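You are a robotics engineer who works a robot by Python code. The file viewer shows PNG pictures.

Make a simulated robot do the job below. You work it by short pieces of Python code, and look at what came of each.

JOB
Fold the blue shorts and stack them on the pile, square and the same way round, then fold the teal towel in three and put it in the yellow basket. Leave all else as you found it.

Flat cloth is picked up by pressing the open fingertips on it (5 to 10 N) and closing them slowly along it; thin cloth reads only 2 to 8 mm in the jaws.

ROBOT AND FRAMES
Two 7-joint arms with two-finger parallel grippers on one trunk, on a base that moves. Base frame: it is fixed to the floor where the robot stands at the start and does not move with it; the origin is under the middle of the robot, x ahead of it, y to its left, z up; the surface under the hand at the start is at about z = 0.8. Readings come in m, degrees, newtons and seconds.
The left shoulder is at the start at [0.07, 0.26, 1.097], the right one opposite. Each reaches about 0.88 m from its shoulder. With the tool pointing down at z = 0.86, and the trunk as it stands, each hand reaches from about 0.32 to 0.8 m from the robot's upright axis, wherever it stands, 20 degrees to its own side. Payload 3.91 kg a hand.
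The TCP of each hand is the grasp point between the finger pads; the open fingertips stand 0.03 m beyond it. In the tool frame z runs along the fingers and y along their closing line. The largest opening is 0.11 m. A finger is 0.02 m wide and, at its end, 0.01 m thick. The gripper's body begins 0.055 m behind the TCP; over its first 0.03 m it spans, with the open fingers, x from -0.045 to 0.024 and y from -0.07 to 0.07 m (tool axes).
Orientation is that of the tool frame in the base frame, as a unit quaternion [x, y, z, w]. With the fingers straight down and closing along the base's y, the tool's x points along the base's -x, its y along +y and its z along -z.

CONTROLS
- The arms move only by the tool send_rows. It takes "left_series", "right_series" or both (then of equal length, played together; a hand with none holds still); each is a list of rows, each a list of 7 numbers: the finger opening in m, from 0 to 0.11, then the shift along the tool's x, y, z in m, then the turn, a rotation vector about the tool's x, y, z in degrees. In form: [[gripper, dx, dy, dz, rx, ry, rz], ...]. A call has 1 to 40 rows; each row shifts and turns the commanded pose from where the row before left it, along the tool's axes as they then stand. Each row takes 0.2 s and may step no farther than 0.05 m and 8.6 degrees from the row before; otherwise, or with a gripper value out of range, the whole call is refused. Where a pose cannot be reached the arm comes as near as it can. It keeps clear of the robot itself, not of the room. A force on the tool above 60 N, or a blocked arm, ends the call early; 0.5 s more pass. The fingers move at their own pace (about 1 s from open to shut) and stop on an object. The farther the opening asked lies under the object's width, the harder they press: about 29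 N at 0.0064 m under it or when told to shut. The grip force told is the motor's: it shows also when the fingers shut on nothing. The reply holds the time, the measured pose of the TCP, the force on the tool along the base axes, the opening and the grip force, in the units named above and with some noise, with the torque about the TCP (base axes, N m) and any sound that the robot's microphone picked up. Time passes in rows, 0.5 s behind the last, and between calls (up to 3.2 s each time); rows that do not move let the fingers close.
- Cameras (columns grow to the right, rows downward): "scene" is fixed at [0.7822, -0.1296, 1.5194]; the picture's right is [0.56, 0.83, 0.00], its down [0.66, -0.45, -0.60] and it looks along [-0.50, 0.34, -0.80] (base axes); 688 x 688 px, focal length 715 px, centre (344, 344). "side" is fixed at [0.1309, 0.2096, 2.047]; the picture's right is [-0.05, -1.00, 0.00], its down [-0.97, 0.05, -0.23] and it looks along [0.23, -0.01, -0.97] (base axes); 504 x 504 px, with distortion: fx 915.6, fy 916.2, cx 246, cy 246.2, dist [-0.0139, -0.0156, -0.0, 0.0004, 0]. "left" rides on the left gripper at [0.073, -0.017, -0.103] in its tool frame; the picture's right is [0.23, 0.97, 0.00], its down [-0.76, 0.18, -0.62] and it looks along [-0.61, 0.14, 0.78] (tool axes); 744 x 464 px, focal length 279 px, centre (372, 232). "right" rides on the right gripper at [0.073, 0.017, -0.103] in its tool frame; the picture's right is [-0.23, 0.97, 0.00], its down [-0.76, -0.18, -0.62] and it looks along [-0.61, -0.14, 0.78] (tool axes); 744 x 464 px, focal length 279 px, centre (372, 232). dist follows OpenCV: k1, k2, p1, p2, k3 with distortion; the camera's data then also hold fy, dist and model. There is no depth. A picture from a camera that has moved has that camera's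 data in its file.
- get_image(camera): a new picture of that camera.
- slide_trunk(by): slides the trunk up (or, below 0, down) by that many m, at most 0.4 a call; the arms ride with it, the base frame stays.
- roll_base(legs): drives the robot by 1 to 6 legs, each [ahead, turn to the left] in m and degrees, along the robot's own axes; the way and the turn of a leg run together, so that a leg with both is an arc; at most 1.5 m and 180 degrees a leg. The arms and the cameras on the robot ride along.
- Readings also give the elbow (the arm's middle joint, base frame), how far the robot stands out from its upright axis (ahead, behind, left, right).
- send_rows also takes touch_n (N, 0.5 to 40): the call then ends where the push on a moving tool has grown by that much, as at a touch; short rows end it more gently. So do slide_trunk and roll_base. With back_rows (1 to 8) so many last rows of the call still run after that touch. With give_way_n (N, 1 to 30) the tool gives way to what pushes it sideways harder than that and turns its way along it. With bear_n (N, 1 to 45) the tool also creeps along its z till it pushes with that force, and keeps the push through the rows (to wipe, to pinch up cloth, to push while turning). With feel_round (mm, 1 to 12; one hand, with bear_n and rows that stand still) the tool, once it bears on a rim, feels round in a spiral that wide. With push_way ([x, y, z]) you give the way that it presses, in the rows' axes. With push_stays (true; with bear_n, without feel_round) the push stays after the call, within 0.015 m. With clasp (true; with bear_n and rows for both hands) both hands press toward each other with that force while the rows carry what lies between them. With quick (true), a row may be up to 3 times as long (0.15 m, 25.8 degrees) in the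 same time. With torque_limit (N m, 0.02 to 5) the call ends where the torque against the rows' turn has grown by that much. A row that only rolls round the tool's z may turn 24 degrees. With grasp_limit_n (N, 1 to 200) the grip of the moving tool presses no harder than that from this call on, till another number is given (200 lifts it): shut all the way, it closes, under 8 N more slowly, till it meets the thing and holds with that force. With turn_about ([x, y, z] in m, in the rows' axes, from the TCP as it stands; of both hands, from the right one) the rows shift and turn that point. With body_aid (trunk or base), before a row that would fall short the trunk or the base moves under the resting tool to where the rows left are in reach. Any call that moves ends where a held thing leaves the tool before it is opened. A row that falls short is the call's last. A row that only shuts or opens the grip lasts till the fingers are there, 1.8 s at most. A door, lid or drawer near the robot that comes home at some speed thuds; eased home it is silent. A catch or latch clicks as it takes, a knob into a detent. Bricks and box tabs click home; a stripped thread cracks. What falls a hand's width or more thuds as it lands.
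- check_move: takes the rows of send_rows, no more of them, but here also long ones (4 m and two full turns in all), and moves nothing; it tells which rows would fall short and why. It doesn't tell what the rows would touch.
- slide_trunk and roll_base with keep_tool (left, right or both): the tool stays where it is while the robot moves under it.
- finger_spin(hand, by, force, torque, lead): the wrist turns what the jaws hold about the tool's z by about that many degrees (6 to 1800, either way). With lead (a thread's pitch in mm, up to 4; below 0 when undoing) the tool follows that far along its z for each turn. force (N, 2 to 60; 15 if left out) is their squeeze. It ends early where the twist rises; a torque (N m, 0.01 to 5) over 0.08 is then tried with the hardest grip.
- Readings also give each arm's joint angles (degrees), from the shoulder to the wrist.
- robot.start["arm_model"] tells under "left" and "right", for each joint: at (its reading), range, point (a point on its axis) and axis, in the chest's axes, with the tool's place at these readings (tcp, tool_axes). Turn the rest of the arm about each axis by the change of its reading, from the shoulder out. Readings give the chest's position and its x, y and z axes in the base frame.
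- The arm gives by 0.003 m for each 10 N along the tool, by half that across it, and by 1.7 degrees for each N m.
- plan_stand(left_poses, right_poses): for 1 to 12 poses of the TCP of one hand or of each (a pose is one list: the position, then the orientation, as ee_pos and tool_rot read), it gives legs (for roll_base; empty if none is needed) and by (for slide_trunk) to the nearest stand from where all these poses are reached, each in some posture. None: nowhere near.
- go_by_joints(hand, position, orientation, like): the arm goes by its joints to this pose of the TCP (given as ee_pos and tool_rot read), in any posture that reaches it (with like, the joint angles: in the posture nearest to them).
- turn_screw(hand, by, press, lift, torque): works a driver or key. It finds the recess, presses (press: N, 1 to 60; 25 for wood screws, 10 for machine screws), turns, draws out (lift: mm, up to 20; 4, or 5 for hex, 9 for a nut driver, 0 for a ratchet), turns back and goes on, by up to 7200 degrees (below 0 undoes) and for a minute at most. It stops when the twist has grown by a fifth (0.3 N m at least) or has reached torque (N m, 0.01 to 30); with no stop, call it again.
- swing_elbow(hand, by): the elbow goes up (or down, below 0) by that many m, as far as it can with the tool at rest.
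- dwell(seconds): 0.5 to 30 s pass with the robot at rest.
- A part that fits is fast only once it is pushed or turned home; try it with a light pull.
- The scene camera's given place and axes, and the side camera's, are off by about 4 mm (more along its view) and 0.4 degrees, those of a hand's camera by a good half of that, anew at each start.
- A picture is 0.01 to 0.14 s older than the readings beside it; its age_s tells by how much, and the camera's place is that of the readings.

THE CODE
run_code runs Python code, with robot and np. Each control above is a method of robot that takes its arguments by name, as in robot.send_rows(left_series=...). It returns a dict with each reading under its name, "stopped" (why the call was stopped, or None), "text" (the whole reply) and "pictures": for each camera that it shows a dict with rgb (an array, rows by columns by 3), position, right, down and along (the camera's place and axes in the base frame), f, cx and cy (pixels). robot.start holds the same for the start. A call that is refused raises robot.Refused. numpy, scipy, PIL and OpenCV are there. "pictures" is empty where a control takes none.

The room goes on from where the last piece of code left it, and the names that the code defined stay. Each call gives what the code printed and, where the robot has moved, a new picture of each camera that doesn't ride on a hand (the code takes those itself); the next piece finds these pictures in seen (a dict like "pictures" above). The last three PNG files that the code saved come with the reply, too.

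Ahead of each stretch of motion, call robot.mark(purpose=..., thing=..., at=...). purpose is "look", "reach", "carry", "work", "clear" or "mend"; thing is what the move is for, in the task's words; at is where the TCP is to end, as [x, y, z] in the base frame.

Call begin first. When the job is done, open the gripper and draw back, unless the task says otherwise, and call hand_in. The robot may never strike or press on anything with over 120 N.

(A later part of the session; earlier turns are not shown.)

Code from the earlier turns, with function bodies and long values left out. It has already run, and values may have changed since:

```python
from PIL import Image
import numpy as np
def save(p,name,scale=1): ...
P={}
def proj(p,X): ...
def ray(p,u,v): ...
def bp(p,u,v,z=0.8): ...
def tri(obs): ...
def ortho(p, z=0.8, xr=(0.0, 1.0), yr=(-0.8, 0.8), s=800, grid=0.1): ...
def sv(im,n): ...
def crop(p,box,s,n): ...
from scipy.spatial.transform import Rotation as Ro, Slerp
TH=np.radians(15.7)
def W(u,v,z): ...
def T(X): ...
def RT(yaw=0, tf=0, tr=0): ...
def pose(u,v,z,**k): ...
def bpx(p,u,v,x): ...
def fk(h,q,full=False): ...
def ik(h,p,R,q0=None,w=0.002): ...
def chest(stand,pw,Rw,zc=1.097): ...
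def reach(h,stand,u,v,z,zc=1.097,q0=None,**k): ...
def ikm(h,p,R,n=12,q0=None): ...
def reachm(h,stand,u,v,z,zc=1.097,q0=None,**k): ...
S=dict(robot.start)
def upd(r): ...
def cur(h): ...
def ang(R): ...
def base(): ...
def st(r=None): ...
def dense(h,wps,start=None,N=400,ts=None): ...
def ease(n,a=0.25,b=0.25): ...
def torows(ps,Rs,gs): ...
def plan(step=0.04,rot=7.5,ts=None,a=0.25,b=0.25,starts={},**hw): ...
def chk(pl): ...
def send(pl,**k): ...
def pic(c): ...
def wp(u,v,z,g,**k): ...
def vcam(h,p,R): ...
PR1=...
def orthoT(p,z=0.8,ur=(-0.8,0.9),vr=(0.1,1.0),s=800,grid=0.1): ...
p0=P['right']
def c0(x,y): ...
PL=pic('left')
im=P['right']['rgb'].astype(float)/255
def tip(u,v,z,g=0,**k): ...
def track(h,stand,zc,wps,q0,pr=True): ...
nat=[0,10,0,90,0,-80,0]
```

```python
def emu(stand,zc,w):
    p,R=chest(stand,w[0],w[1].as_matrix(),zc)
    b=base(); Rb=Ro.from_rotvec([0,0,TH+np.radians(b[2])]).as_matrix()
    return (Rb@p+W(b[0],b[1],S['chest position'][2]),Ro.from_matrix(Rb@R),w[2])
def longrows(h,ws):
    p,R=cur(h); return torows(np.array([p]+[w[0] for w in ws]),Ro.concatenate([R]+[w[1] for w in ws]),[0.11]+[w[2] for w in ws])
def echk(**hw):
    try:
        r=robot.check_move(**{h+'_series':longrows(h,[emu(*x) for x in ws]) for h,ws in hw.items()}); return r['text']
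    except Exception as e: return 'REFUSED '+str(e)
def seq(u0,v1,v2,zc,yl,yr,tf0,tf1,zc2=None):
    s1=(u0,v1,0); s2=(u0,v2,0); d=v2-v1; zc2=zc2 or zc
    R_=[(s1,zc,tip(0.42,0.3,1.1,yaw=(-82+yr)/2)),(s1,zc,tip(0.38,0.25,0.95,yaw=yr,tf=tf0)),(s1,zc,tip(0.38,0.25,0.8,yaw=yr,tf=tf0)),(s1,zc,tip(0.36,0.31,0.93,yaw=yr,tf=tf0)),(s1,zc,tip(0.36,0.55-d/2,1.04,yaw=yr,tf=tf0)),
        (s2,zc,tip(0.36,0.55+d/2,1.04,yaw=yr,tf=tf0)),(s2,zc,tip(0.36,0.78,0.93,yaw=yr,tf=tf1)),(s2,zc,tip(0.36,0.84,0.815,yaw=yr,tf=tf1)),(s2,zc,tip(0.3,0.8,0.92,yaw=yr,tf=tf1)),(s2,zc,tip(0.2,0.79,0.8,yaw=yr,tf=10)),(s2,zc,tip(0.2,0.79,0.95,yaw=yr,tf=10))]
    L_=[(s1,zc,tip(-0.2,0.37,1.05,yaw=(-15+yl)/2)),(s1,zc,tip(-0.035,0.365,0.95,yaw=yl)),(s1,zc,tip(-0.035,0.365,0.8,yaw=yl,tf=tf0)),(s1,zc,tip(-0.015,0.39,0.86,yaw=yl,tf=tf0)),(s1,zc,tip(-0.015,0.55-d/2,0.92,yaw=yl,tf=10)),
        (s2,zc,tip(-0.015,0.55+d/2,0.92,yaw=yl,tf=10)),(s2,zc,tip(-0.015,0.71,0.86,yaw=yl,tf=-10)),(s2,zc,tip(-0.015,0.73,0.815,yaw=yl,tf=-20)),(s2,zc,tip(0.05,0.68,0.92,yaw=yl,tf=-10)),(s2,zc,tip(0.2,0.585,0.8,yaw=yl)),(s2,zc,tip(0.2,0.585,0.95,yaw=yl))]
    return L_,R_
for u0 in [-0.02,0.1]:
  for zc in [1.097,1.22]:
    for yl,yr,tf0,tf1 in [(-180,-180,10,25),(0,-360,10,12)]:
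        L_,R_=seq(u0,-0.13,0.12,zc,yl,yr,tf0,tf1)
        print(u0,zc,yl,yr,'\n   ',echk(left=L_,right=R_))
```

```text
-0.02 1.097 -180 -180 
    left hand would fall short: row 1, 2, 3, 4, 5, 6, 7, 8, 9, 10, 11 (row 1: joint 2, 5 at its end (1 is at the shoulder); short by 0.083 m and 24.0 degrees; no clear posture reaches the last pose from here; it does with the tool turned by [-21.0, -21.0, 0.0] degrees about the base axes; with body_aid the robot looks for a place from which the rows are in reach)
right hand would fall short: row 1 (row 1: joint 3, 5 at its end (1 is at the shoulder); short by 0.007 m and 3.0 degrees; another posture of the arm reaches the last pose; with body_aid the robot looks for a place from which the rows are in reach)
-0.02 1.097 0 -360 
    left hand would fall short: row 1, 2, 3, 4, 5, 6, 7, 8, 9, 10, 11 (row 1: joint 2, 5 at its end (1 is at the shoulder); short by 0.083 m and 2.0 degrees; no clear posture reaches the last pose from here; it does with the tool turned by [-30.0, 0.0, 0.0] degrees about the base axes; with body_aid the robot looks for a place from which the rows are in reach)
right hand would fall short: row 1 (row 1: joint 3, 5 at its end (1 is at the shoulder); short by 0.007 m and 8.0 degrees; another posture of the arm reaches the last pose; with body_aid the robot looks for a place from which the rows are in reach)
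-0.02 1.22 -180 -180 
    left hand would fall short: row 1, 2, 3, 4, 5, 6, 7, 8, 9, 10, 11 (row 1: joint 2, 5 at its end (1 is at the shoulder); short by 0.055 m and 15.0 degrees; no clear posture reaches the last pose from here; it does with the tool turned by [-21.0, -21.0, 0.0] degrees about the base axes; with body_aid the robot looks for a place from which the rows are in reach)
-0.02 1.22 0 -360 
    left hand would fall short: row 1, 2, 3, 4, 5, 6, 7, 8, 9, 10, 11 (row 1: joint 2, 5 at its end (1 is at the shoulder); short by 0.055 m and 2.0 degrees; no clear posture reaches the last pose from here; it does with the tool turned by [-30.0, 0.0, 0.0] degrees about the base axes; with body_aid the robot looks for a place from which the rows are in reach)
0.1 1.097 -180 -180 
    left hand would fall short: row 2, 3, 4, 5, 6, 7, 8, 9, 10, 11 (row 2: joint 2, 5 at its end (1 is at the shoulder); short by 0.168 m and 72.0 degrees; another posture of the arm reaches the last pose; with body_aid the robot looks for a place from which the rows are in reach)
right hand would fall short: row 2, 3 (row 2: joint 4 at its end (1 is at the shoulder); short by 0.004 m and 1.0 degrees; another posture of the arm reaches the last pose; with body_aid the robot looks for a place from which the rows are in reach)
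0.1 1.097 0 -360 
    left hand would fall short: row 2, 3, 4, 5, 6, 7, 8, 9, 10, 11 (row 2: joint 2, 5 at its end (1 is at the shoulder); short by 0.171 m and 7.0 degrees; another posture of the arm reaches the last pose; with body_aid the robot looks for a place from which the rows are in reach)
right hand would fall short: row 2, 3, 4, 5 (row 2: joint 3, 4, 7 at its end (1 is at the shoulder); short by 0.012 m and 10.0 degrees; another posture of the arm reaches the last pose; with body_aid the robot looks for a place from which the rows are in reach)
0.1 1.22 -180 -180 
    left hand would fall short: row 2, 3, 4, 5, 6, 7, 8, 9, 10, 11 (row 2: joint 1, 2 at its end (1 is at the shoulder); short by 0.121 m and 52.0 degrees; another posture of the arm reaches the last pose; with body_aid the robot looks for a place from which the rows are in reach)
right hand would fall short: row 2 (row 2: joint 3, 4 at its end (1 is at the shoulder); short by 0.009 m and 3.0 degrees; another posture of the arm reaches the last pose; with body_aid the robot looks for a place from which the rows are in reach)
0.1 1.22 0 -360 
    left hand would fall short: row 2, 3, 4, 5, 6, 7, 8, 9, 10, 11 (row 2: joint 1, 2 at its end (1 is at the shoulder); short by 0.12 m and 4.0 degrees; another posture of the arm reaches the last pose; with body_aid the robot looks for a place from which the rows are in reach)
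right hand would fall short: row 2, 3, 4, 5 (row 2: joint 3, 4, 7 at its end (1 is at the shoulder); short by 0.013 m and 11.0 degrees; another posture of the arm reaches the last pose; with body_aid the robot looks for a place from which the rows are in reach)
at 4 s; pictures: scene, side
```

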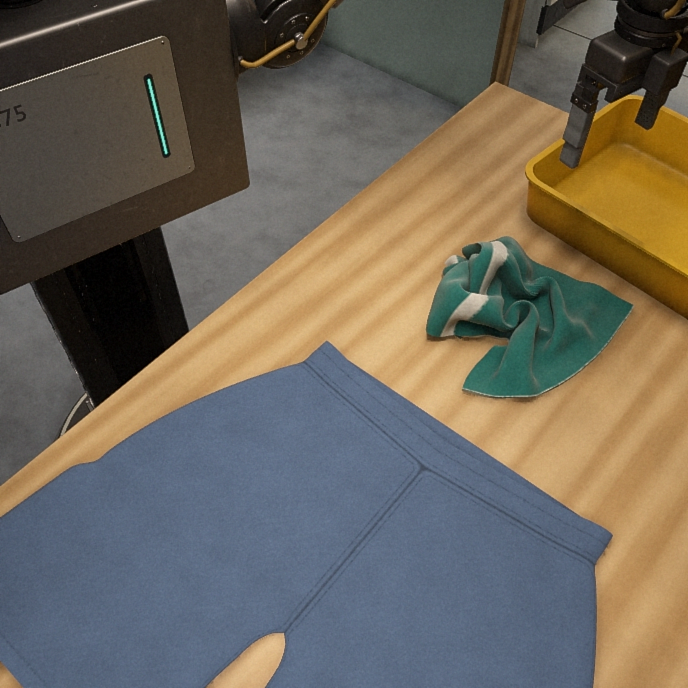

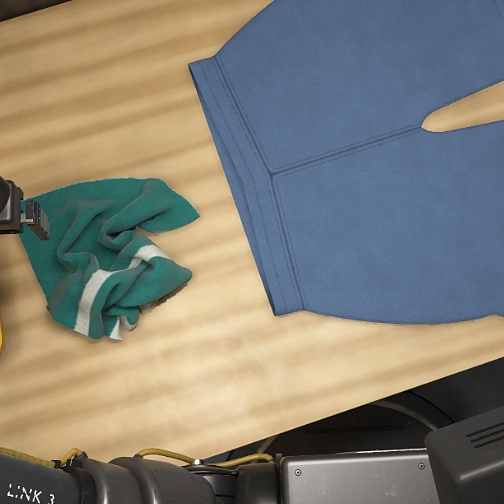

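```python
M=np.diag([1,-1,1.])
def emum(stand,zc,w):
    p,R=chest(stand,w[0],w[1].as_matrix(),zc); p=M@p; R=M@R@M
    b=base(); Rb=Ro.from_rotvec([0,0,TH+np.radians(b[2])]).as_matrix()
    return (Rb@p+W(b[0],b[1],S['chest position'][2]),Ro.from_matrix(Rb@R),w[2])
def lead():
    return [wp(0.45,0.45,1.05,0.1,yaw=-150)]
def rchk(ws,mirror=False):
    try:
        r=robot.check_move(right_series=longrows('right',lead()+[(emum if mirror else emu)(*x) for x in ws])); return r['text'].split('; another')[0].split('; no clear')[0]
    except Exception as e: return 'REFUSED '+str(e)
def seq2(u0,v1,v2,zc,hd,tf0=10,tf1=25,s3=None,zc3=None):
    y=-180; zc3=zc3 or zc
    s1=(u0,v1,0); s2=(u0,v2,0); s3=s3 or (u0,v2,hd); d=v2-v1
    R_=[(s1,zc,tip(0.38,0.25,0.95,yaw=y,tf=0)),(s1,zc,tip(0.38,0.25,0.8,yaw=y,tf=tf0)),(s1,zc,tip(0.36,0.31,0.93,yaw=y,tf=tf0)),(s1,zc,tip(0.36,0.55-d/2,1.04,yaw=y,tf=tf0)),
        (s2,zc,tip(0.36,0.55+d/2,1.04,yaw=y,tf=tf0)),(s2,zc,tip(0.36,0.84,0.815,yaw=y,tf=tf1)),(s2,zc,tip(0.3,0.8,0.92,yaw=y,tf=tf1)),(s2,zc,tip(0.2,0.79,0.8,yaw=y,tf=10)),(s2,zc3,tip(0.2,0.75,1.05,yaw=y,tf=10)),
        (s3,zc3,tip(0.735,0.5,1.1,yaw=-270,tf=10,tr=10)),(s3,zc3,tip(0.735,0.37,0.97,yaw=-270,tf=20,tr=10)),(s3,zc3,tip(0.735,0.245,0.845,yaw=-270,tf=30,tr=10))]
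    L_=[(s1,zc,tip(-0.035,0.365,0.95,yaw=y)),(s1,zc,tip(-0.035,0.365,0.8,yaw=y,tf=20)),(s1,zc,tip(-0.015,0.39,0.86,yaw=y,tf=15)),(s1,zc,tip(-0.015,0.55-d/2,0.92,yaw=y,tf=10)),
        (s2,zc,tip(-0.015,0.55+d/2,0.92,yaw=y,tf=0)),(s2,zc,tip(-0.015,0.73,0.815,yaw=y,tf=-10)),(s2,zc,tip(0.05,0.68,0.92,yaw=y,tf=0)),(s2,zc,tip(0.2,0.585,0.8,yaw=y,tf=10)),(s2,zc3,tip(0.2,0.545,1.05,yaw=y,tf=10)),
        (s3,zc3,tip(0.535,0.5,1.1,yaw=-270,tf=0,tr=10)),(s3,zc3,tip(0.535,0.37,0.97,yaw=-270,tf=15,tr=10)),(s3,zc3,tip(0.535,0.245,0.845,yaw=-270,tf=30,tr=10))]
    return L_,R_
for zc,zc3 in [(1.097,1.097),(1.2,1.2),(1.28,1.28)]:
    for hd in [-45,-55]:
        L_,R_=seq2(0.15,-0.15,0.11,zc,hd,zc3=zc3)
        print(zc,zc3,hd,'\n  R ',rchk(R_),'\n  L ',rchk(L_,True))
```

```text
1.097 1.097 -45 
  R  every row is in reach 
  L  right hand would fall short: row 13 (row 13: the arm would meet the robot's body; short by 0.171 m and 14.0 degrees
1.097 1.097 -55 
  R  right hand would fall short: row 11 (row 11: joint 3 at its end (1 is at the shoulder); short by 0.033 m and 14.0 degrees 
  L  right hand would fall short: row 13 (row 13: the arm would meet the robot's body; short by 0.115 m and 9.0 degrees
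1.2 1.2 -45 
  R  every row is in reach 
  L  right hand would fall short: row 13 (row 13: joint 2, 5 at its end (1 is at the shoulder); short by 0.146 m and 12.0 degrees
1.2 1.2 -55 
  R  every row is in reach 
  L  right hand would fall short: row 13 (row 13: joint 2, 5 at its end (1 is at the shoulder); short by 0.097 m and 8.0 degrees
1.28 1.28 -45 
  R  every row is in reach 
  L  right hand would fall short: row 13 (row 13: joint 2, 5 at its end (1 is at the shoulder); short by 0.151 m and 12.0 degrees
1.28 1.28 -55 
  R  every row is in reach 
  L  right hand would fall short: row 13 (row 13: joint 2, 5 at its end (1 is at the shoulder); short by 0.104 m and 8.0 degrees
at 4 s; pictures: scene, side
```

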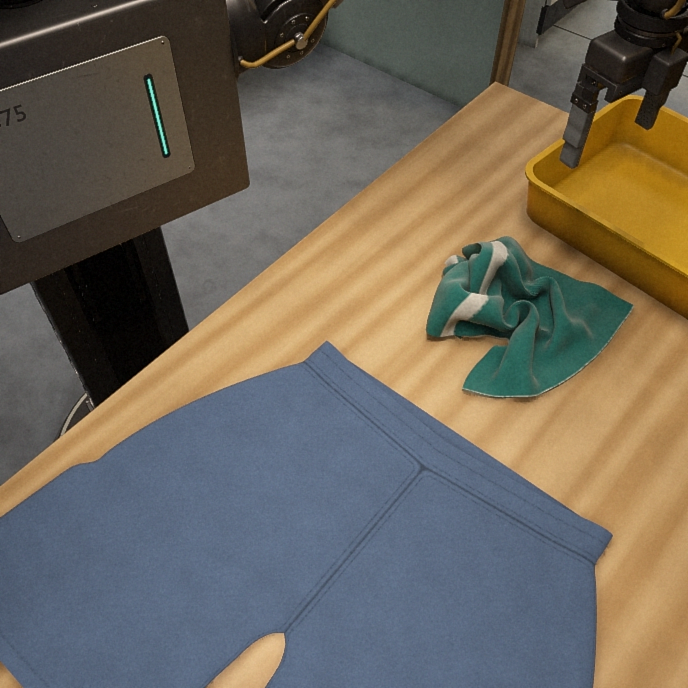

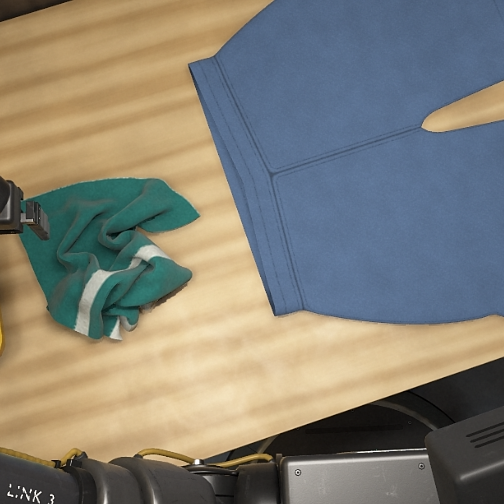

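```python
def pileseq(s3,zc,tfe,trl,trr=10):
    s2=(0.15,0.11,0)
    R_=[(s2,zc,tip(0.2,0.75,1.05,yaw=-180,tf=10)),(s3,zc,tip(0.735,0.49,1.1,yaw=-270,tf=15,tr=trr)),(s3,zc,tip(0.735,0.37,0.97,yaw=-270,tf=(15+tfe)/2,tr=trr)),(s3,zc,tip(0.735,0.245,0.845,yaw=-270,tf=tfe,tr=trr))]
    L_=[(s2,zc,tip(0.2,0.545,1.05,yaw=-180,tf=10)),(s3,zc,tip(0.535,0.49,1.1,yaw=-270,tf=0,tr=trl)),(s3,zc,tip(0.535,0.37,0.97,yaw=-270,tf=tfe/2,tr=trl)),(s3,zc,tip(0.535,0.245,0.845,yaw=-270,tf=tfe,tr=trl))]
    return L_,R_
for s3 in [(0.15,0.11,-55),(0.15,0.11,-65),(0.2,0.1,-55),(0.2,0.05,-45),(0.22,0.03,-40),(0.22,0.08,-60),(0.25,0.03,-45)]:
    for tfe in [10,25]:
        L_,R_=pileseq(s3,1.2,tfe,0,5)
        print(s3,tfe,'| R',rchk(R_)[-70:],'| L',rchk(L_,True)[-70:])
```

```text
(0.15, 0.11, -55) 10 | R every row is in reach | L  5 at its end (1 is at the shoulder); short by 0.013 m and 1.0 degrees
(0.15, 0.11, -55) 25 | R every row is in reach | L  5 at its end (1 is at the shoulder); short by 0.092 m and 6.0 degrees
(0.15, 0.11, -65) 10 | R  the arm would meet the robot's body; short by 0.044 m and 8.0 degrees | L every row is in reach
(0.15, 0.11, -65) 25 | R  the arm would meet the robot's body; short by 0.044 m and 8.0 degrees | L  5 at its end (1 is at the shoulder); short by 0.033 m and 2.0 degrees
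(0.2, 0.1, -55) 10 | R every row is in reach | L every row is in reach
(0.2, 0.1, -55) 25 | R every row is in reach | L  5 at its end (1 is at the shoulder); short by 0.069 m and 5.0 degrees
(0.2, 0.05, -45) 10 | R every row is in reach | L every row is in reach
(0.2, 0.05, -45) 25 | R every row is in reach | L  5 at its end (1 is at the shoulder); short by 0.081 m and 6.0 degrees
(0.22, 0.03, -40) 10 | R every row is in reach | L body_aid the robot looks for a place from which the rows are in reach)
(0.22, 0.03, -40) 25 | R every row is in reach | L  the arm would meet the robot's body; short by 0.114 m and 8.0 degrees
(0.22, 0.08, -60) 10 | R  the arm would meet the robot's body; short by 0.003 m and 1.0 degrees | L every row is in reach
(0.22, 0.08, -60) 25 | R  the arm would meet the robot's body; short by 0.003 m and 1.0 degrees | L body_aid the robot looks for a place from which the rows are in reach)
(0.25, 0.03, -45) 10 | R every row is in reach | L every row is in reach
(0.25, 0.03, -45) 25 | R every row is in reach | L body_aid the robot looks for a place from which the rows are in reach)
at 4 s; pictures: scene, side
```

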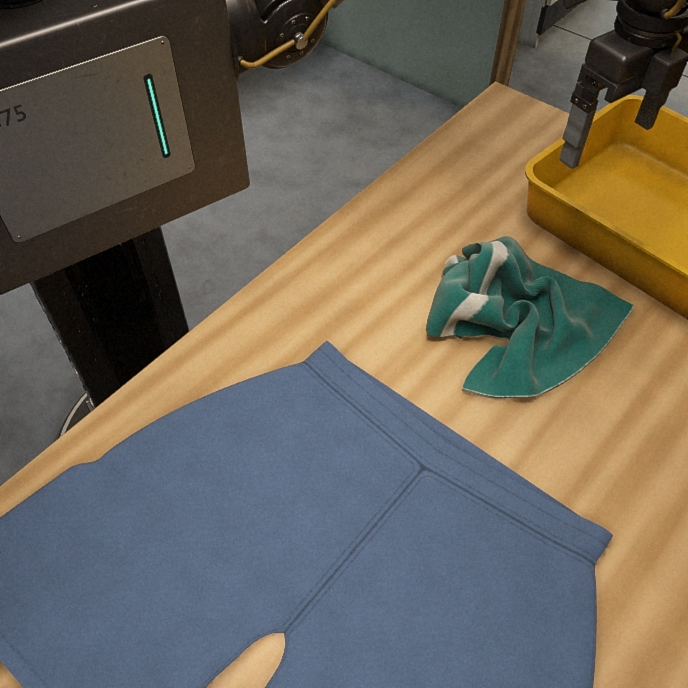

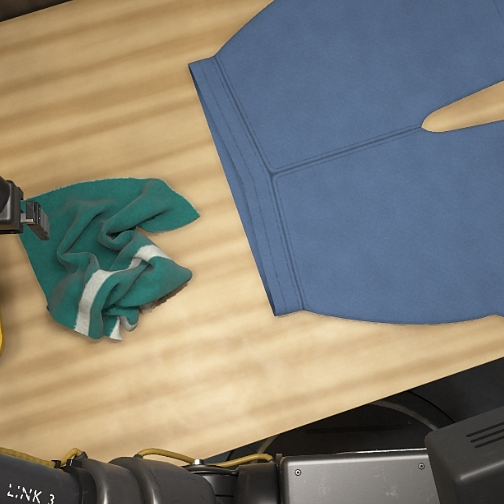

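```python
def legs_to(u,v,hd,rev=False):
    b=base(); du,dv=u-b[0],v-b[1]
    if rev: du,dv=-du,-dv
    a=np.degrees(np.arctan2(-du,dv)); d=np.hypot(du,dv)*(-1 if rev else 1)
    return [[0,float(a-b[2])],[float(d),0],[0,float(hd-a)]]
lg=legs_to(0.16,-0.15,0,True); print(lg)
robot.mark(purpose='reach',thing='blue shorts',at=list(W(0.553,0.376,1.09)))
r=upd(robot.roll_base(legs=lg)); st(r); print(r['text'])
PR2=pic('right'); PL2=pic('left'); save(PR2,'r.png',1.5); save(PL2,'l.png',1.5)
```

```text
[[0, 62.648790405634244], [-0.22136894542821495, 0], [0, -46.84879040563425]]
stopped: None
left [-0.3113  0.264   1.0468] {'tf': -0.1, 'tr': -0.0, 'yaw': -2.3} w 0.1099 gf 0.1 F [-0.1, -0.3, -0.1] q [-11.5, 135.5, 9.2, 112.3, -64.1, 37.9, 130.1]
right [0.5767 0.3524 1.0899] {'tf': -0.1, 'tr': 0.1, 'yaw': -68.5} w 0.1099 gf 0.1 F [0.0, -0.1, -0.1] q [144.7, 32.7, -142.3, 88.0, -77.1, 43.9, -164.7]
base [ 0.1608 -0.1572 -2.3   ] chest z 1.0976 t 10.5
clock: 10.5
left_ee_pos: [0.1699, 0.3711, 1.0468]
left_tool_rot: [-0.117, 0.993, 0.0, -0.001]
left_ft_force: [-0.1, -0.3, -0.1]
left_wrist_torque: [0.04, -0.01, 0.0]
left_width: 0.1099
left_grip_force: 0.1
left_joint angles: [-11.5, 135.5, 9.2, 112.3, -64.1, 37.9, 130.1]
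left_elbow: [-0.0771, 0.344, 1.36]
right_ee_pos: [0.4953, -0.4598, 1.0899]
right_tool_rot: [0.445, 0.896, -0.001, 0.0]
right_ft_force: [0.0, -0.1, -0.1]
right_wrist_torque: [0.03, 0.0, 0.0]
right_width: 0.1099
right_grip_force: 0.1
right_joint angles: [144.7, 32.7, -142.3, 88.0, -77.1, 43.9, -164.7]
right_elbow: [0.269, -0.571, 1.352]
trunk travel left (down, up): [-0.608, 0.332]
robot x, y, heading: [-0.1078, -0.1973, 13.4]
stands out: [0.59, 0.28, 0.6, 0.53]
chest position: [-0.1067, -0.1989, 1.0976]
chest axes: [[0.9731, 0.2305, -0.0001], [-0.2305, 0.9731, -0.0003], [0.0, 0.0003, 1.0]]
at 11 s; pictures: scene, side, r.png, l.png
```

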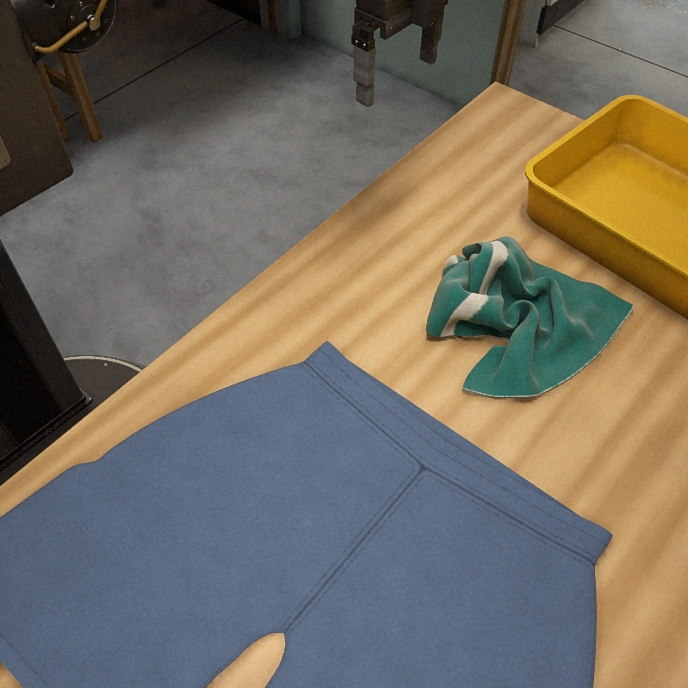

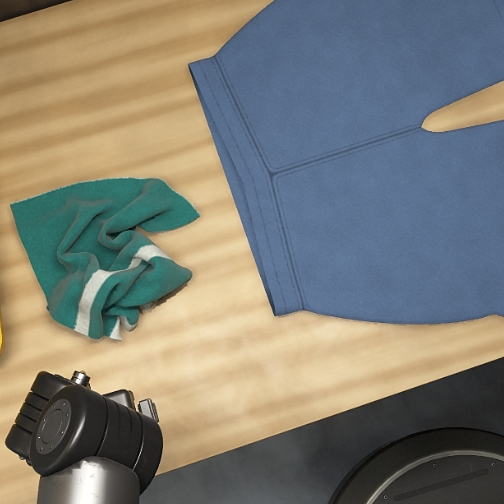

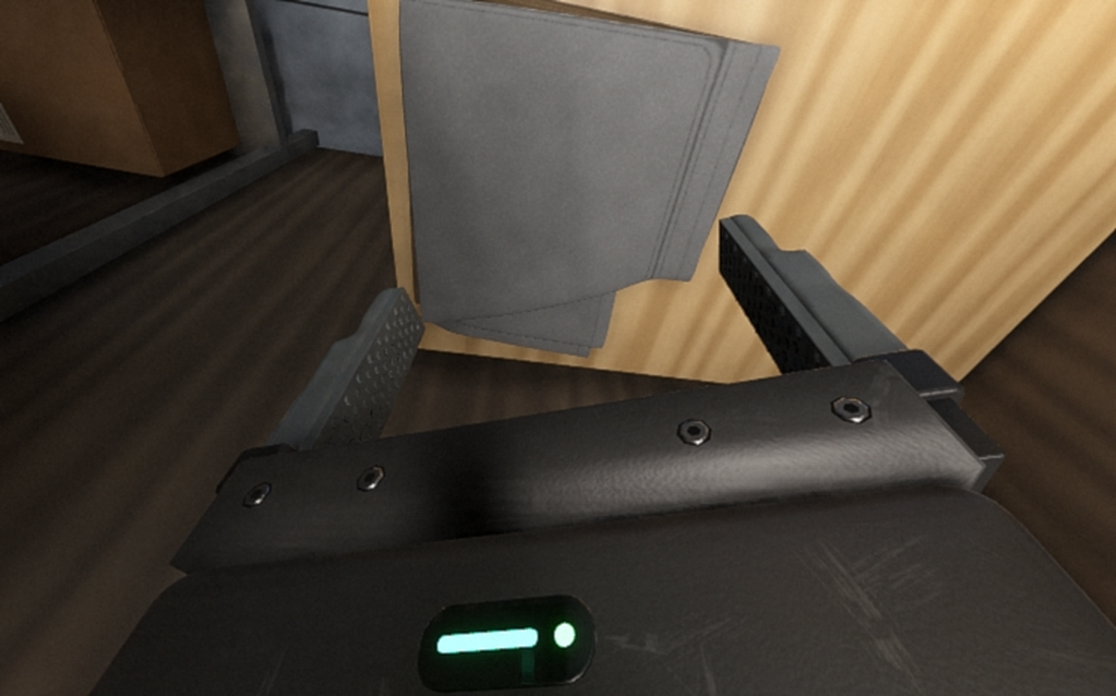

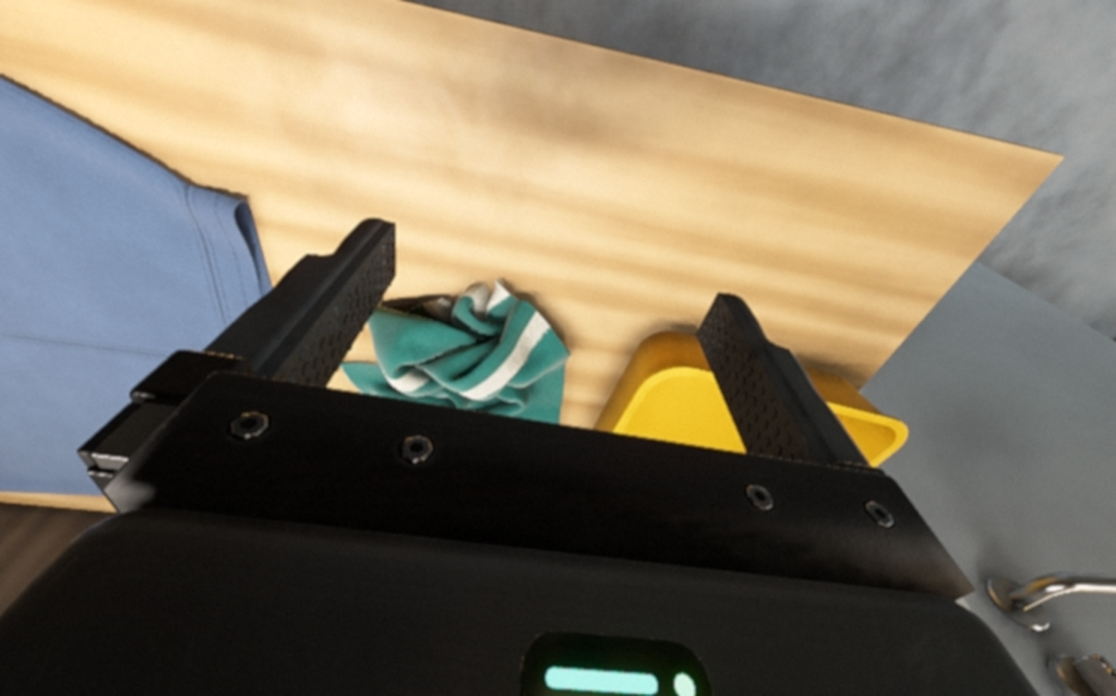

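```python
print('table corner R',np.round(T(bp(PR2,419/1.5,349/1.5)),4),'before 0.839 0.204')
print('table corner L',np.round(T(bp(PL2,1063/1.5,157/1.5)),4),np.round(T(bp(P['scene'],496,82)),4))
print('waist corner',np.round(T(bp(PL2,248/1.5,199/1.5,0.805)),4),np.round(T(bp(P['scene'],327,341,0.805)),4),np.round(T(bp(P['side'],275,316,0.805)),4),np.round(T(bp(P['right'],714/1.5,105/1.5,0.805)),4))
a=orthoT(PR1,z=0.825,ur=(0.45,0.87),vr=(0.17,0.55),s=1500,grid=0.05);b=orthoT(PR2,z=0.825,ur=(0.45,0.87),vr=(0.17,0.55),s=1500,grid=0.05)
sv(np.hstack([a,b]),'a.png')
a=orthoT(seen['scene'],z=0.803,ur=(-0.15,0.5),vr=(0.17,0.92),s=1000,grid=0.05);b=orthoT(P['right'],z=0.803,ur=(-0.15,0.5),vr=(0.17,0.92),s=1000,grid=0.05)
sv(np.hstack([a,b]),'b.png')
crop(PL2,(40,80,240,240),5,'c.png')
```

```text
table corner R [0.8396 0.222  0.8   ] before 0.839 0.204
table corner L [-0.7015  0.2009  0.8   ] [-0.6858  0.2022  0.8   ]
waist corner [-0.0704  0.3537  0.805 ] [-0.0655  0.3512  0.805 ] [-0.0653  0.3575  0.805 ] [-0.0695  0.3523  0.805 ]
at 11 s; pictures: a.png, b.png, c.png
```

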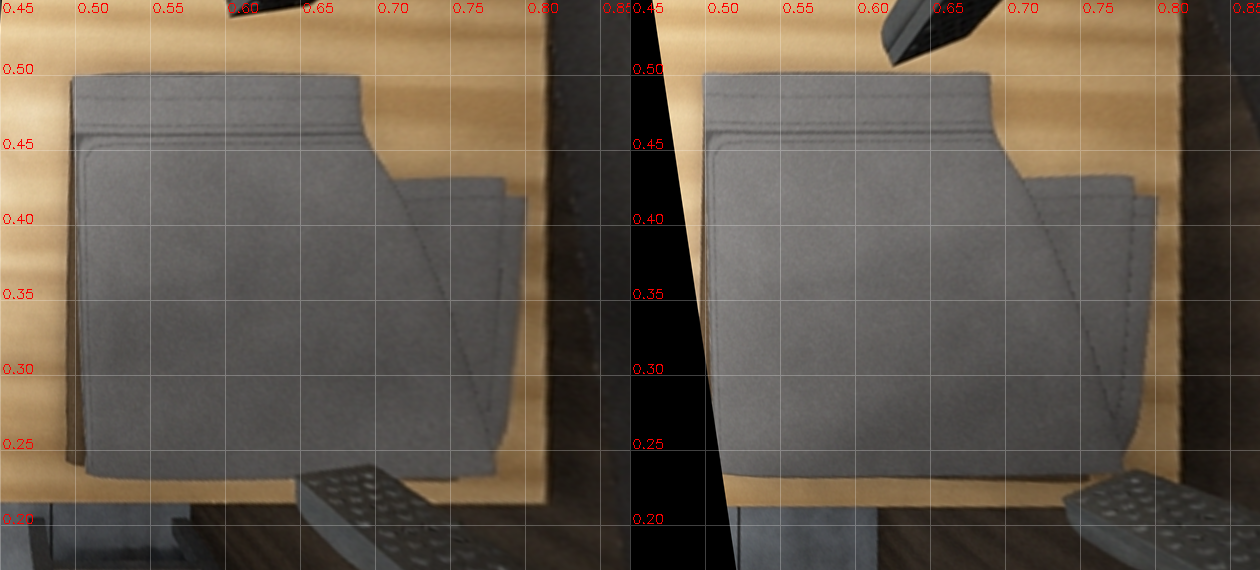

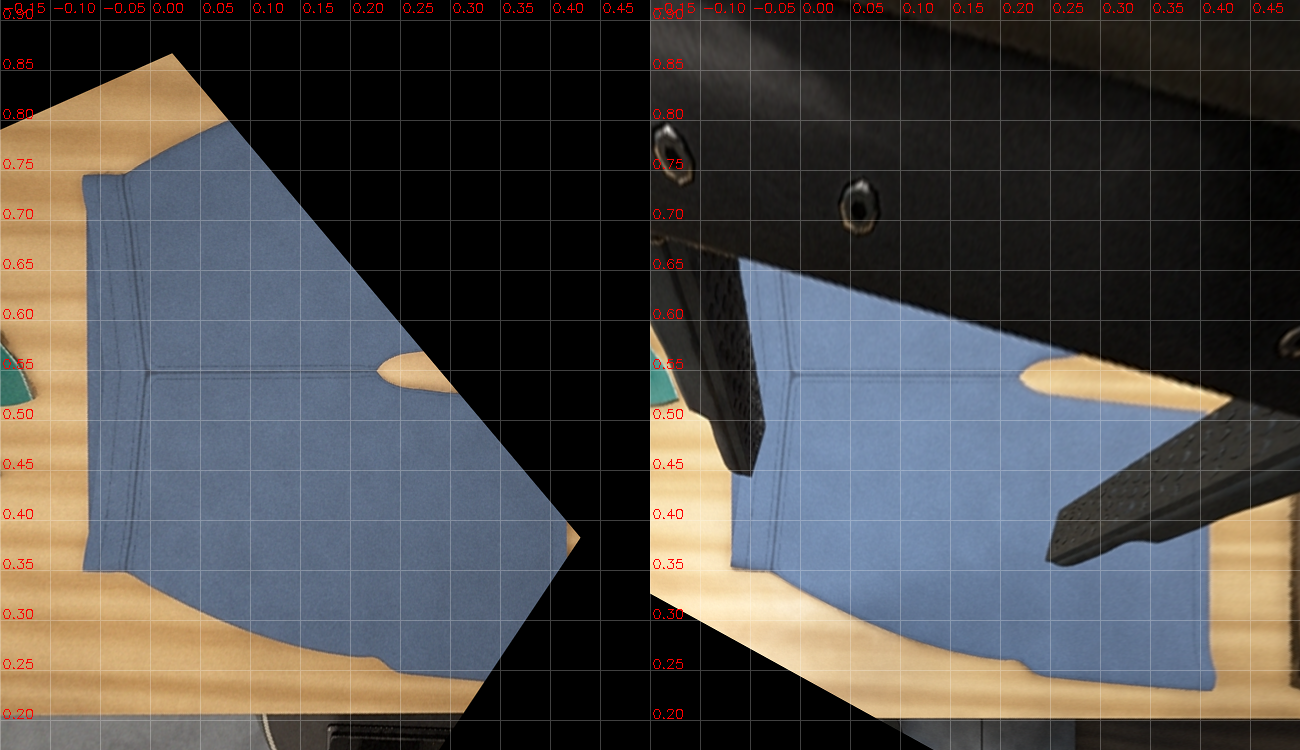

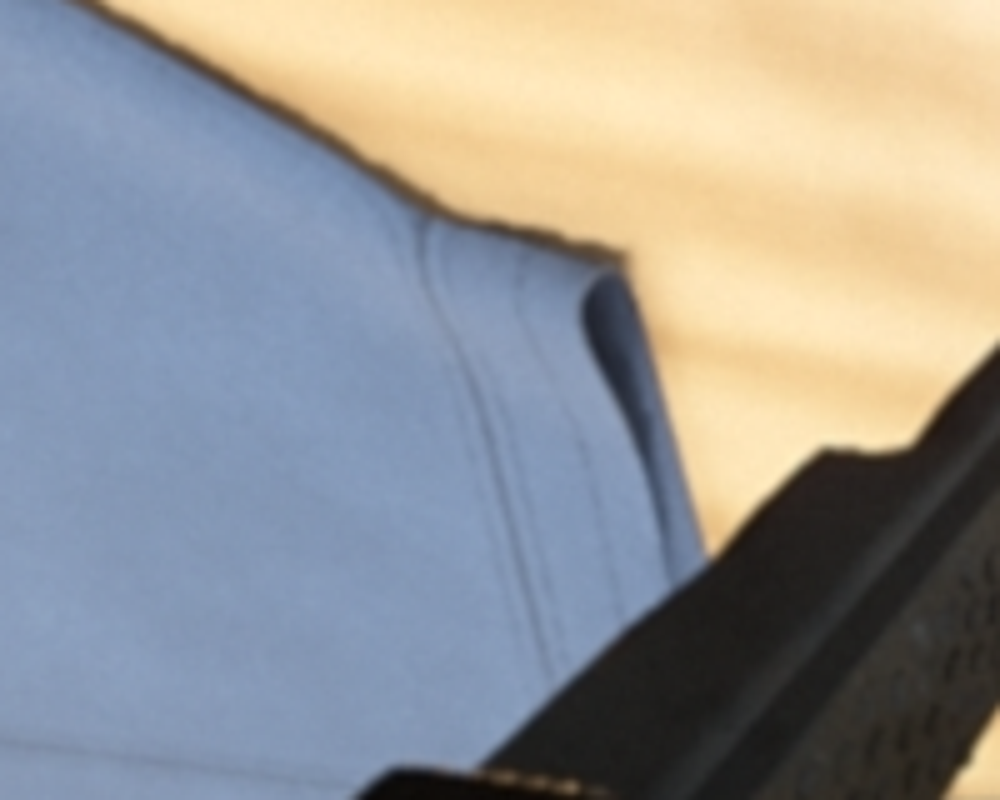

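```python
b=base()
wL=tip(-0.04,0.355,0.95,yaw=-180,tf=8)
for q0 in [[130,30,-110,110,-70,20,-10],[110,40,-100,110,-70,10,-20],[145,10,-120,110,-70,30,0]]:
    track('left',b,1.0976,[wL,tip(-0.035,0.365,0.8,yaw=-180,tf=20),tip(-0.015,0.43,0.92,yaw=-180,tf=10)],q0); print()
track('right',b,1.0976,[tip(0.5,0.33,1.02,yaw=-120),tip(0.38,0.25,0.9,yaw=-180,tf=8),tip(0.38,0.25,0.8,yaw=-180,tf=12)],S['right_joint angles'])
for tf in[10,15,20]:
    pl=plan(right=[tip(0.47,0.31,1.0,0.08,yaw=-135,tf=4),tip(0.385,0.245,0.88,0.05,yaw=-180,tf=tf),tip(0.385,0.245,0.8,0.05,yaw=-180,tf=tf),tip(0.365,0.30,0.93,0.05,yaw=-180,tf=tf),tip(0.365,0.42,1.04,0.05,yaw=-180,tf=tf)]); chk(pl)
```

```text
left [-0.04  0.35  0.98] [ 126.   31. -114.  115.  -72.   18.   -5.] err 0.0 0.0 elbow [-0.25  0.21  1.29]
left [-0.04  0.35  0.83] [ 107.   29. -120.  123.  -65.  -18.    2.] err 0.0 0.0 elbow [-0.24  0.26  1.19]
left [-0.02  0.42  0.95] [ 118.   24. -115.   98.  -71.   14.  -15.] err 0.0 0.0 elbow [-0.21  0.25  1.26]

left [-0.04  0.35  0.98] [ 119.   33. -102.  115.  -82.   15.   -6.] err 0.0 0.0 elbow [-0.26  0.23  1.25]
left [-0.04  0.35  0.83] [ 101.   32. -110.  122.  -74.  -20.    1.] err 0.0 0.0 elbow [-0.26  0.26  1.15]
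left [-0.02  0.42  0.95] [ 112.   26. -104.   97.  -80.   10.  -17.] err 0.0 0.0 elbow [-0.22  0.26  1.22]

left [-0.04  0.35  0.98] [ 133.   27. -126.  116.  -61.   20.   -3.] err 0.0 0.0 elbow [-0.24  0.2   1.32]
left [-0.04  0.35  0.83] [ 114.   25. -131.  123.  -54.  -17.    4.] err 0.0 0.0 elbow [-0.22  0.26  1.22]
left [-0.02  0.42  0.95] [ 124.   21. -127.  100.  -60.   18.  -11.] err 0.0 0.0 elbow [-0.19  0.24  1.29]

right [0.5  0.33 1.05] [ 140.   35. -129.  103.  -75.   36.  -93.] err 0.0 0.0 elbow [0.63 0.12 1.33]
right [0.38 0.25 0.93] [ 129.   28. -121.  137.  -59.    8.   11.] err 0.0 0.0 elbow [0.59 0.18 1.3 ]
right [0.38 0.24 0.83] [ 114.   24. -127.  138.  -59.  -15.   14.] err 0.0 0.0 elbow [0.57 0.23 1.22]
40 rows: every row is in reach
40 rows: every row is in reach
40 rows: right hand would fall short: row 23, 24 (row 23: joint 3, 4 at its end (1 is at the shoulder); short by 0.021 m and 6.0 degrees; another posture of the arm reaches the last pose; with body_aid the robot looks for a place from which the rows are in reach)
at 11 s; pictures: scene, side
```

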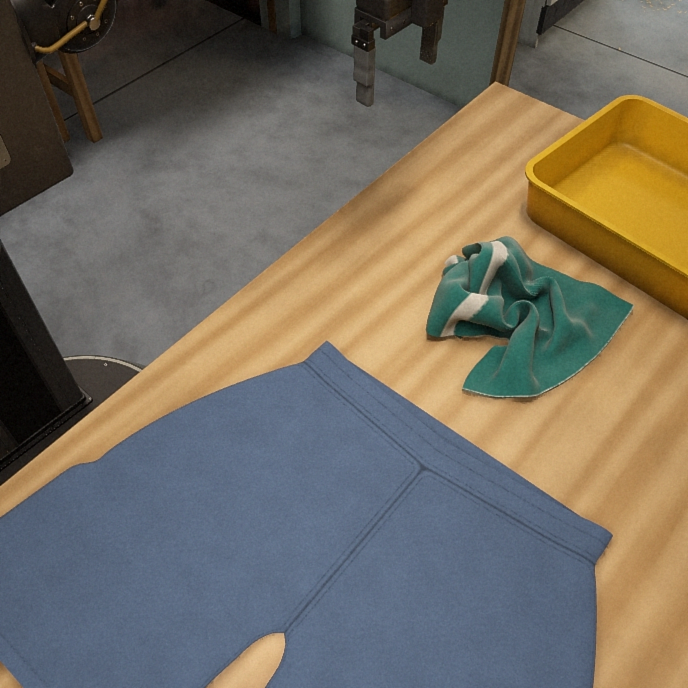

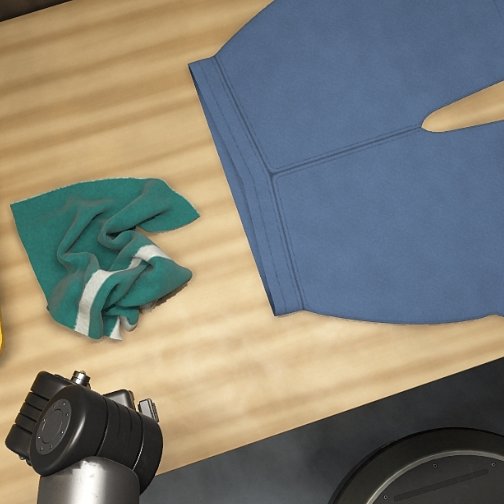

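```python
robot.mark(purpose='reach',thing='blue shorts, near waist corner',at=list(wL[0]))
try:
    r=upd(robot.go_by_joints(hand='left',position=list(map(float,wL[0])),orientation=list(map(float,wL[1].as_quat())),like=[126,31,-114,115,-72,18,-5])); st(r)
    PL3=pic('left'); save(PL3,'l.png',1.5)
except robot.Refused as e: print(e)
```

```text
stopped: None
left [-0.0405  0.3503  0.9796] {'tf': 7.9, 'tr': 0.3, 'yaw': -179.8} w 0.1099 gf 0.1 F [0.3, -0.1, -0.3] q [125.5, 31.4, -113.0, 115.8, -72.7, 17.4, -5.2]
right [0.5765 0.3526 1.0899] {'tf': -0.1, 'tr': 0.1, 'yaw': -68.5} w 0.1099 gf 0.1 F [-0.1, 0.0, -0.1] q [144.9, 32.6, -142.5, 87.9, -77.0, 44.0, -164.7]
base [ 0.1609 -0.1572 -2.2   ] chest z 1.0968 t 15.7
at 16 s; pictures: scene, side, l.png
```

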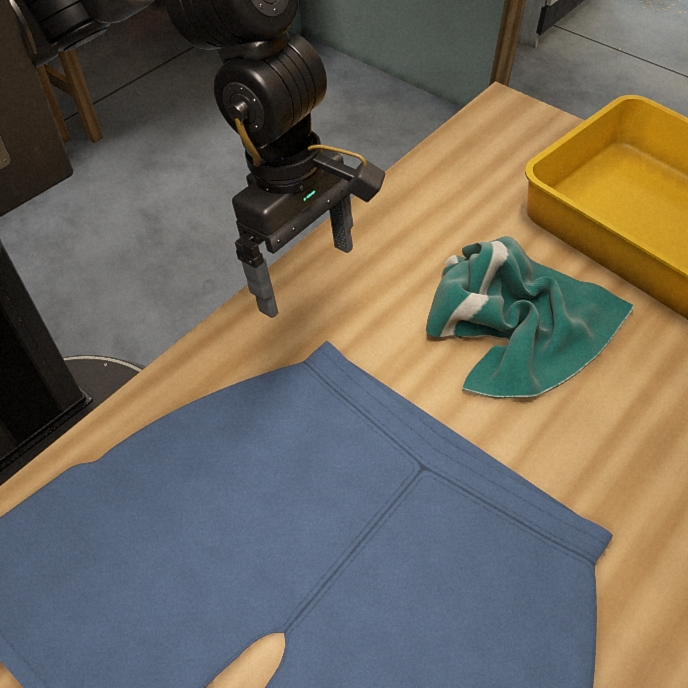

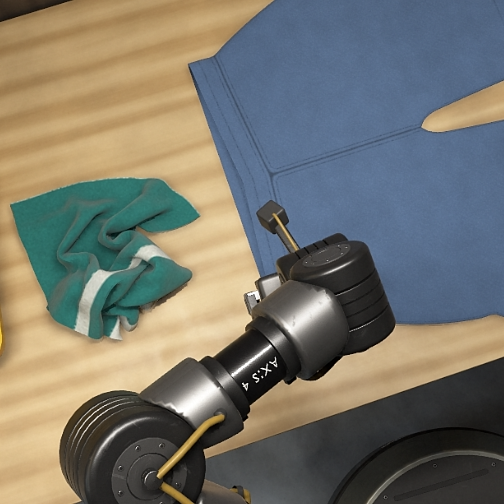

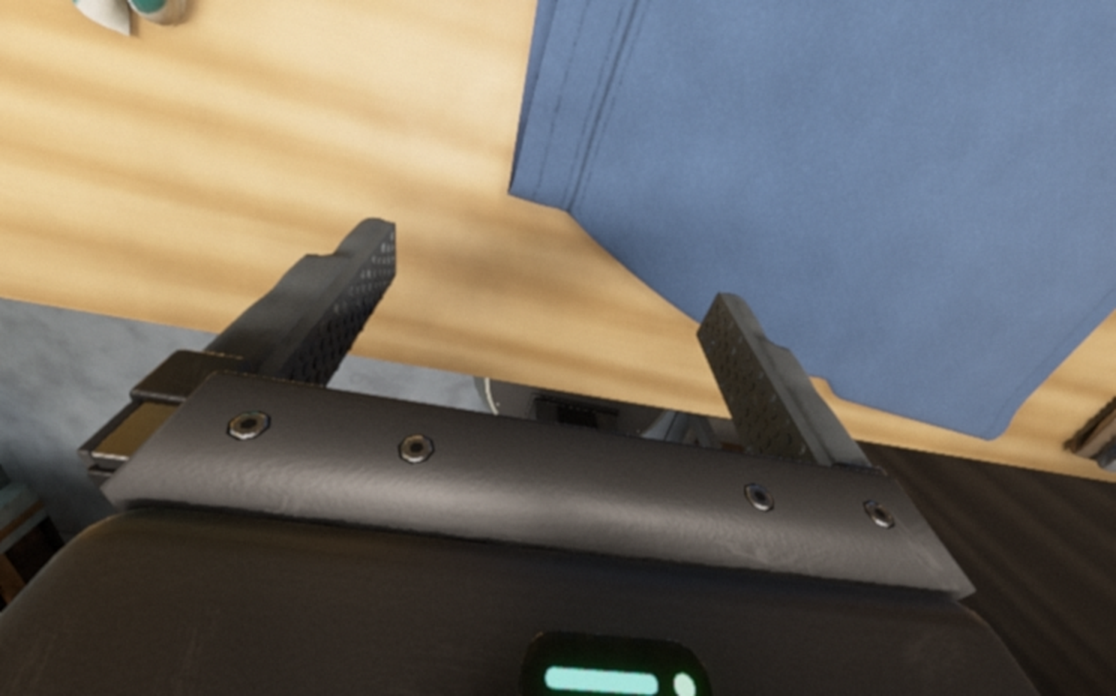

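```python
gl=tip(-0.030,0.368,0.825,0.05,yaw=-180,tf=18); gr=tip(0.373,0.250,0.825,0.05,yaw=-180,tf=13)
pl=plan(left=[tip(-0.035,0.357,0.9,0.07,yaw=-180,tf=13),gl],right=[tip(0.43,0.28,0.94,0.07,yaw=-142,tf=6),gr],ts=[0,0.62,1]); r=chk(pl)
if 'every row' in r['text']:
    robot.mark(purpose='reach',thing='blue shorts, near waist and hem corners',at=list(gr[0]))
    r=send(pl); st(r)
    PL4=pic('left'); PR4=pic('right'); sv(np.vstack([PL4['rgb'],PR4['rgb']]),'a.png')
    sv(np.hstack([orthoT(PL4,z=0.807,ur=(-0.12,0.08),vr=(0.27,0.47),s=3000,grid=0.02),orthoT(PR4,z=0.807,ur=(0.28,0.48),vr=(0.16,0.36),s=3000,grid=0.02)]),'b.png')
```

```text
20 rows: every row is in reach
stopped: None
left [-0.0303  0.3593  0.8533] {'tf': 17.9, 'tr': -0.4, 'yaw': 179.8} w 0.0511 gf 0.1 F [-0.1, 0.1, 0.0] q [111.4, 28.5, -120.1, 121.6, -64.9, -11.7, 1.8]
right [0.373 0.243 0.854] {'tf': 13.2, 'tr': -0.1, 'yaw': -180.0} w 0.0509 gf 0.2 F [-0.1, -0.1, 0.0] q [115.9, 23.5, -122.8, 139.8, -62.2, -12.8, 17.4]
base [ 0.1609 -0.1572 -2.2   ] chest z 1.0976 t 20.2
Traceback (most recent call last):
  File "code21", line 8, in <module>
    sv(np.hstack([orthoT(PL4,z=0.807,ur=(-0.12,0.08),vr=(0.27,0.47),s=3000,grid=0.02),orthoT(PR4,z=0.807,ur=(0.28,0.48),vr=(0.16,0.36),s=3000,grid=0.02)]),'b.png')
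       ~~~~~~~~~^^^^^^^^^^^^^^^^^^^^^^^^^^^^^^^^^^^^^^^^^^^^^^^^^^^^^^^^^^^^^^^^^^^^^^^^^^^^^^^^^^^^^^^^^^^^^^^^^^^^^^^^^^^^^^^^^^^^^^^^^^^^^^^^^^^^^^^^^^
ValueError: all the input array dimensions except for the concatenation axis must match exactly, but along dimension 0, the array at index 0 has size 599 and the array at index 1 has size 600
at 20 s; pictures: scene, side, a.png
```

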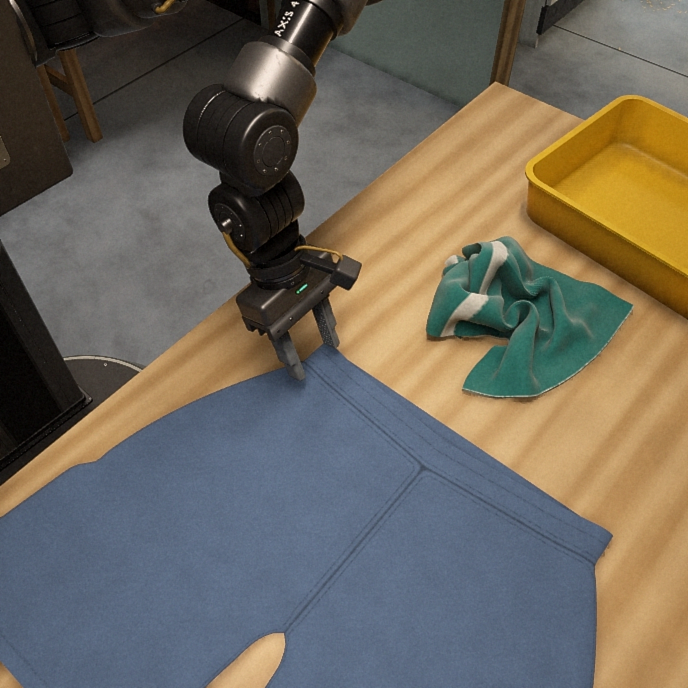

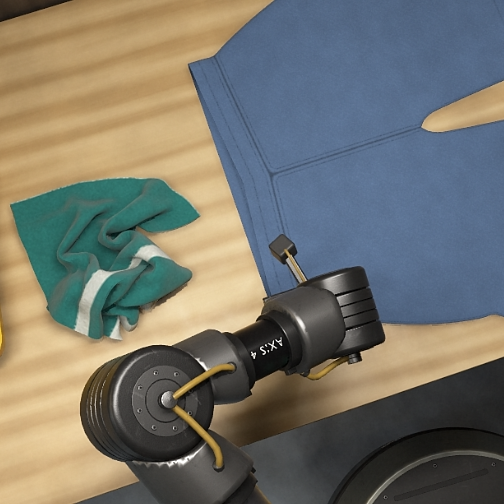

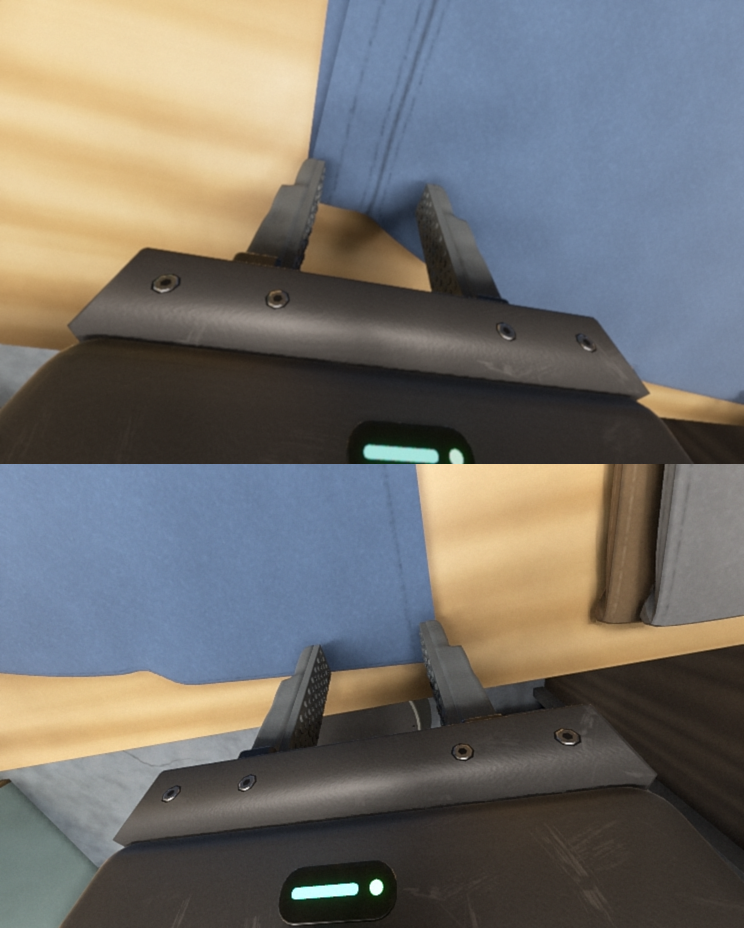

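```python
def hs(ims):
    h=min(i.shape[0] for i in ims); return np.hstack([i[:h] for i in ims])
def vs_(ims):
    w=min(i.shape[1] for i in ims); return np.vstack([i[:,:w] for i in ims])
sv(hs([orthoT(PL4,z=0.808,ur=(-0.12,0.08),vr=(0.27,0.47),s=3000,grid=0.02),orthoT(PR4,z=0.808,ur=(0.28,0.48),vr=(0.16,0.36),s=3000,grid=0.02)]),'b.png')
print([np.round(T(x),4) for x in [tri([(PR4,643,607-464),(PR1,422/1.8,163/1.8)])[0],tri([(PR4,600,610-464),(PR1,425/1.8,141/1.8)])[0]]])
crop(PR4,(560,0,744,200),5,'c.png')
```

```text
[array([0.5069, 0.2409, 0.8261]), array([0.4967, 0.2404, 0.8118])]
at 20 s; pictures: b.png, c.png
```

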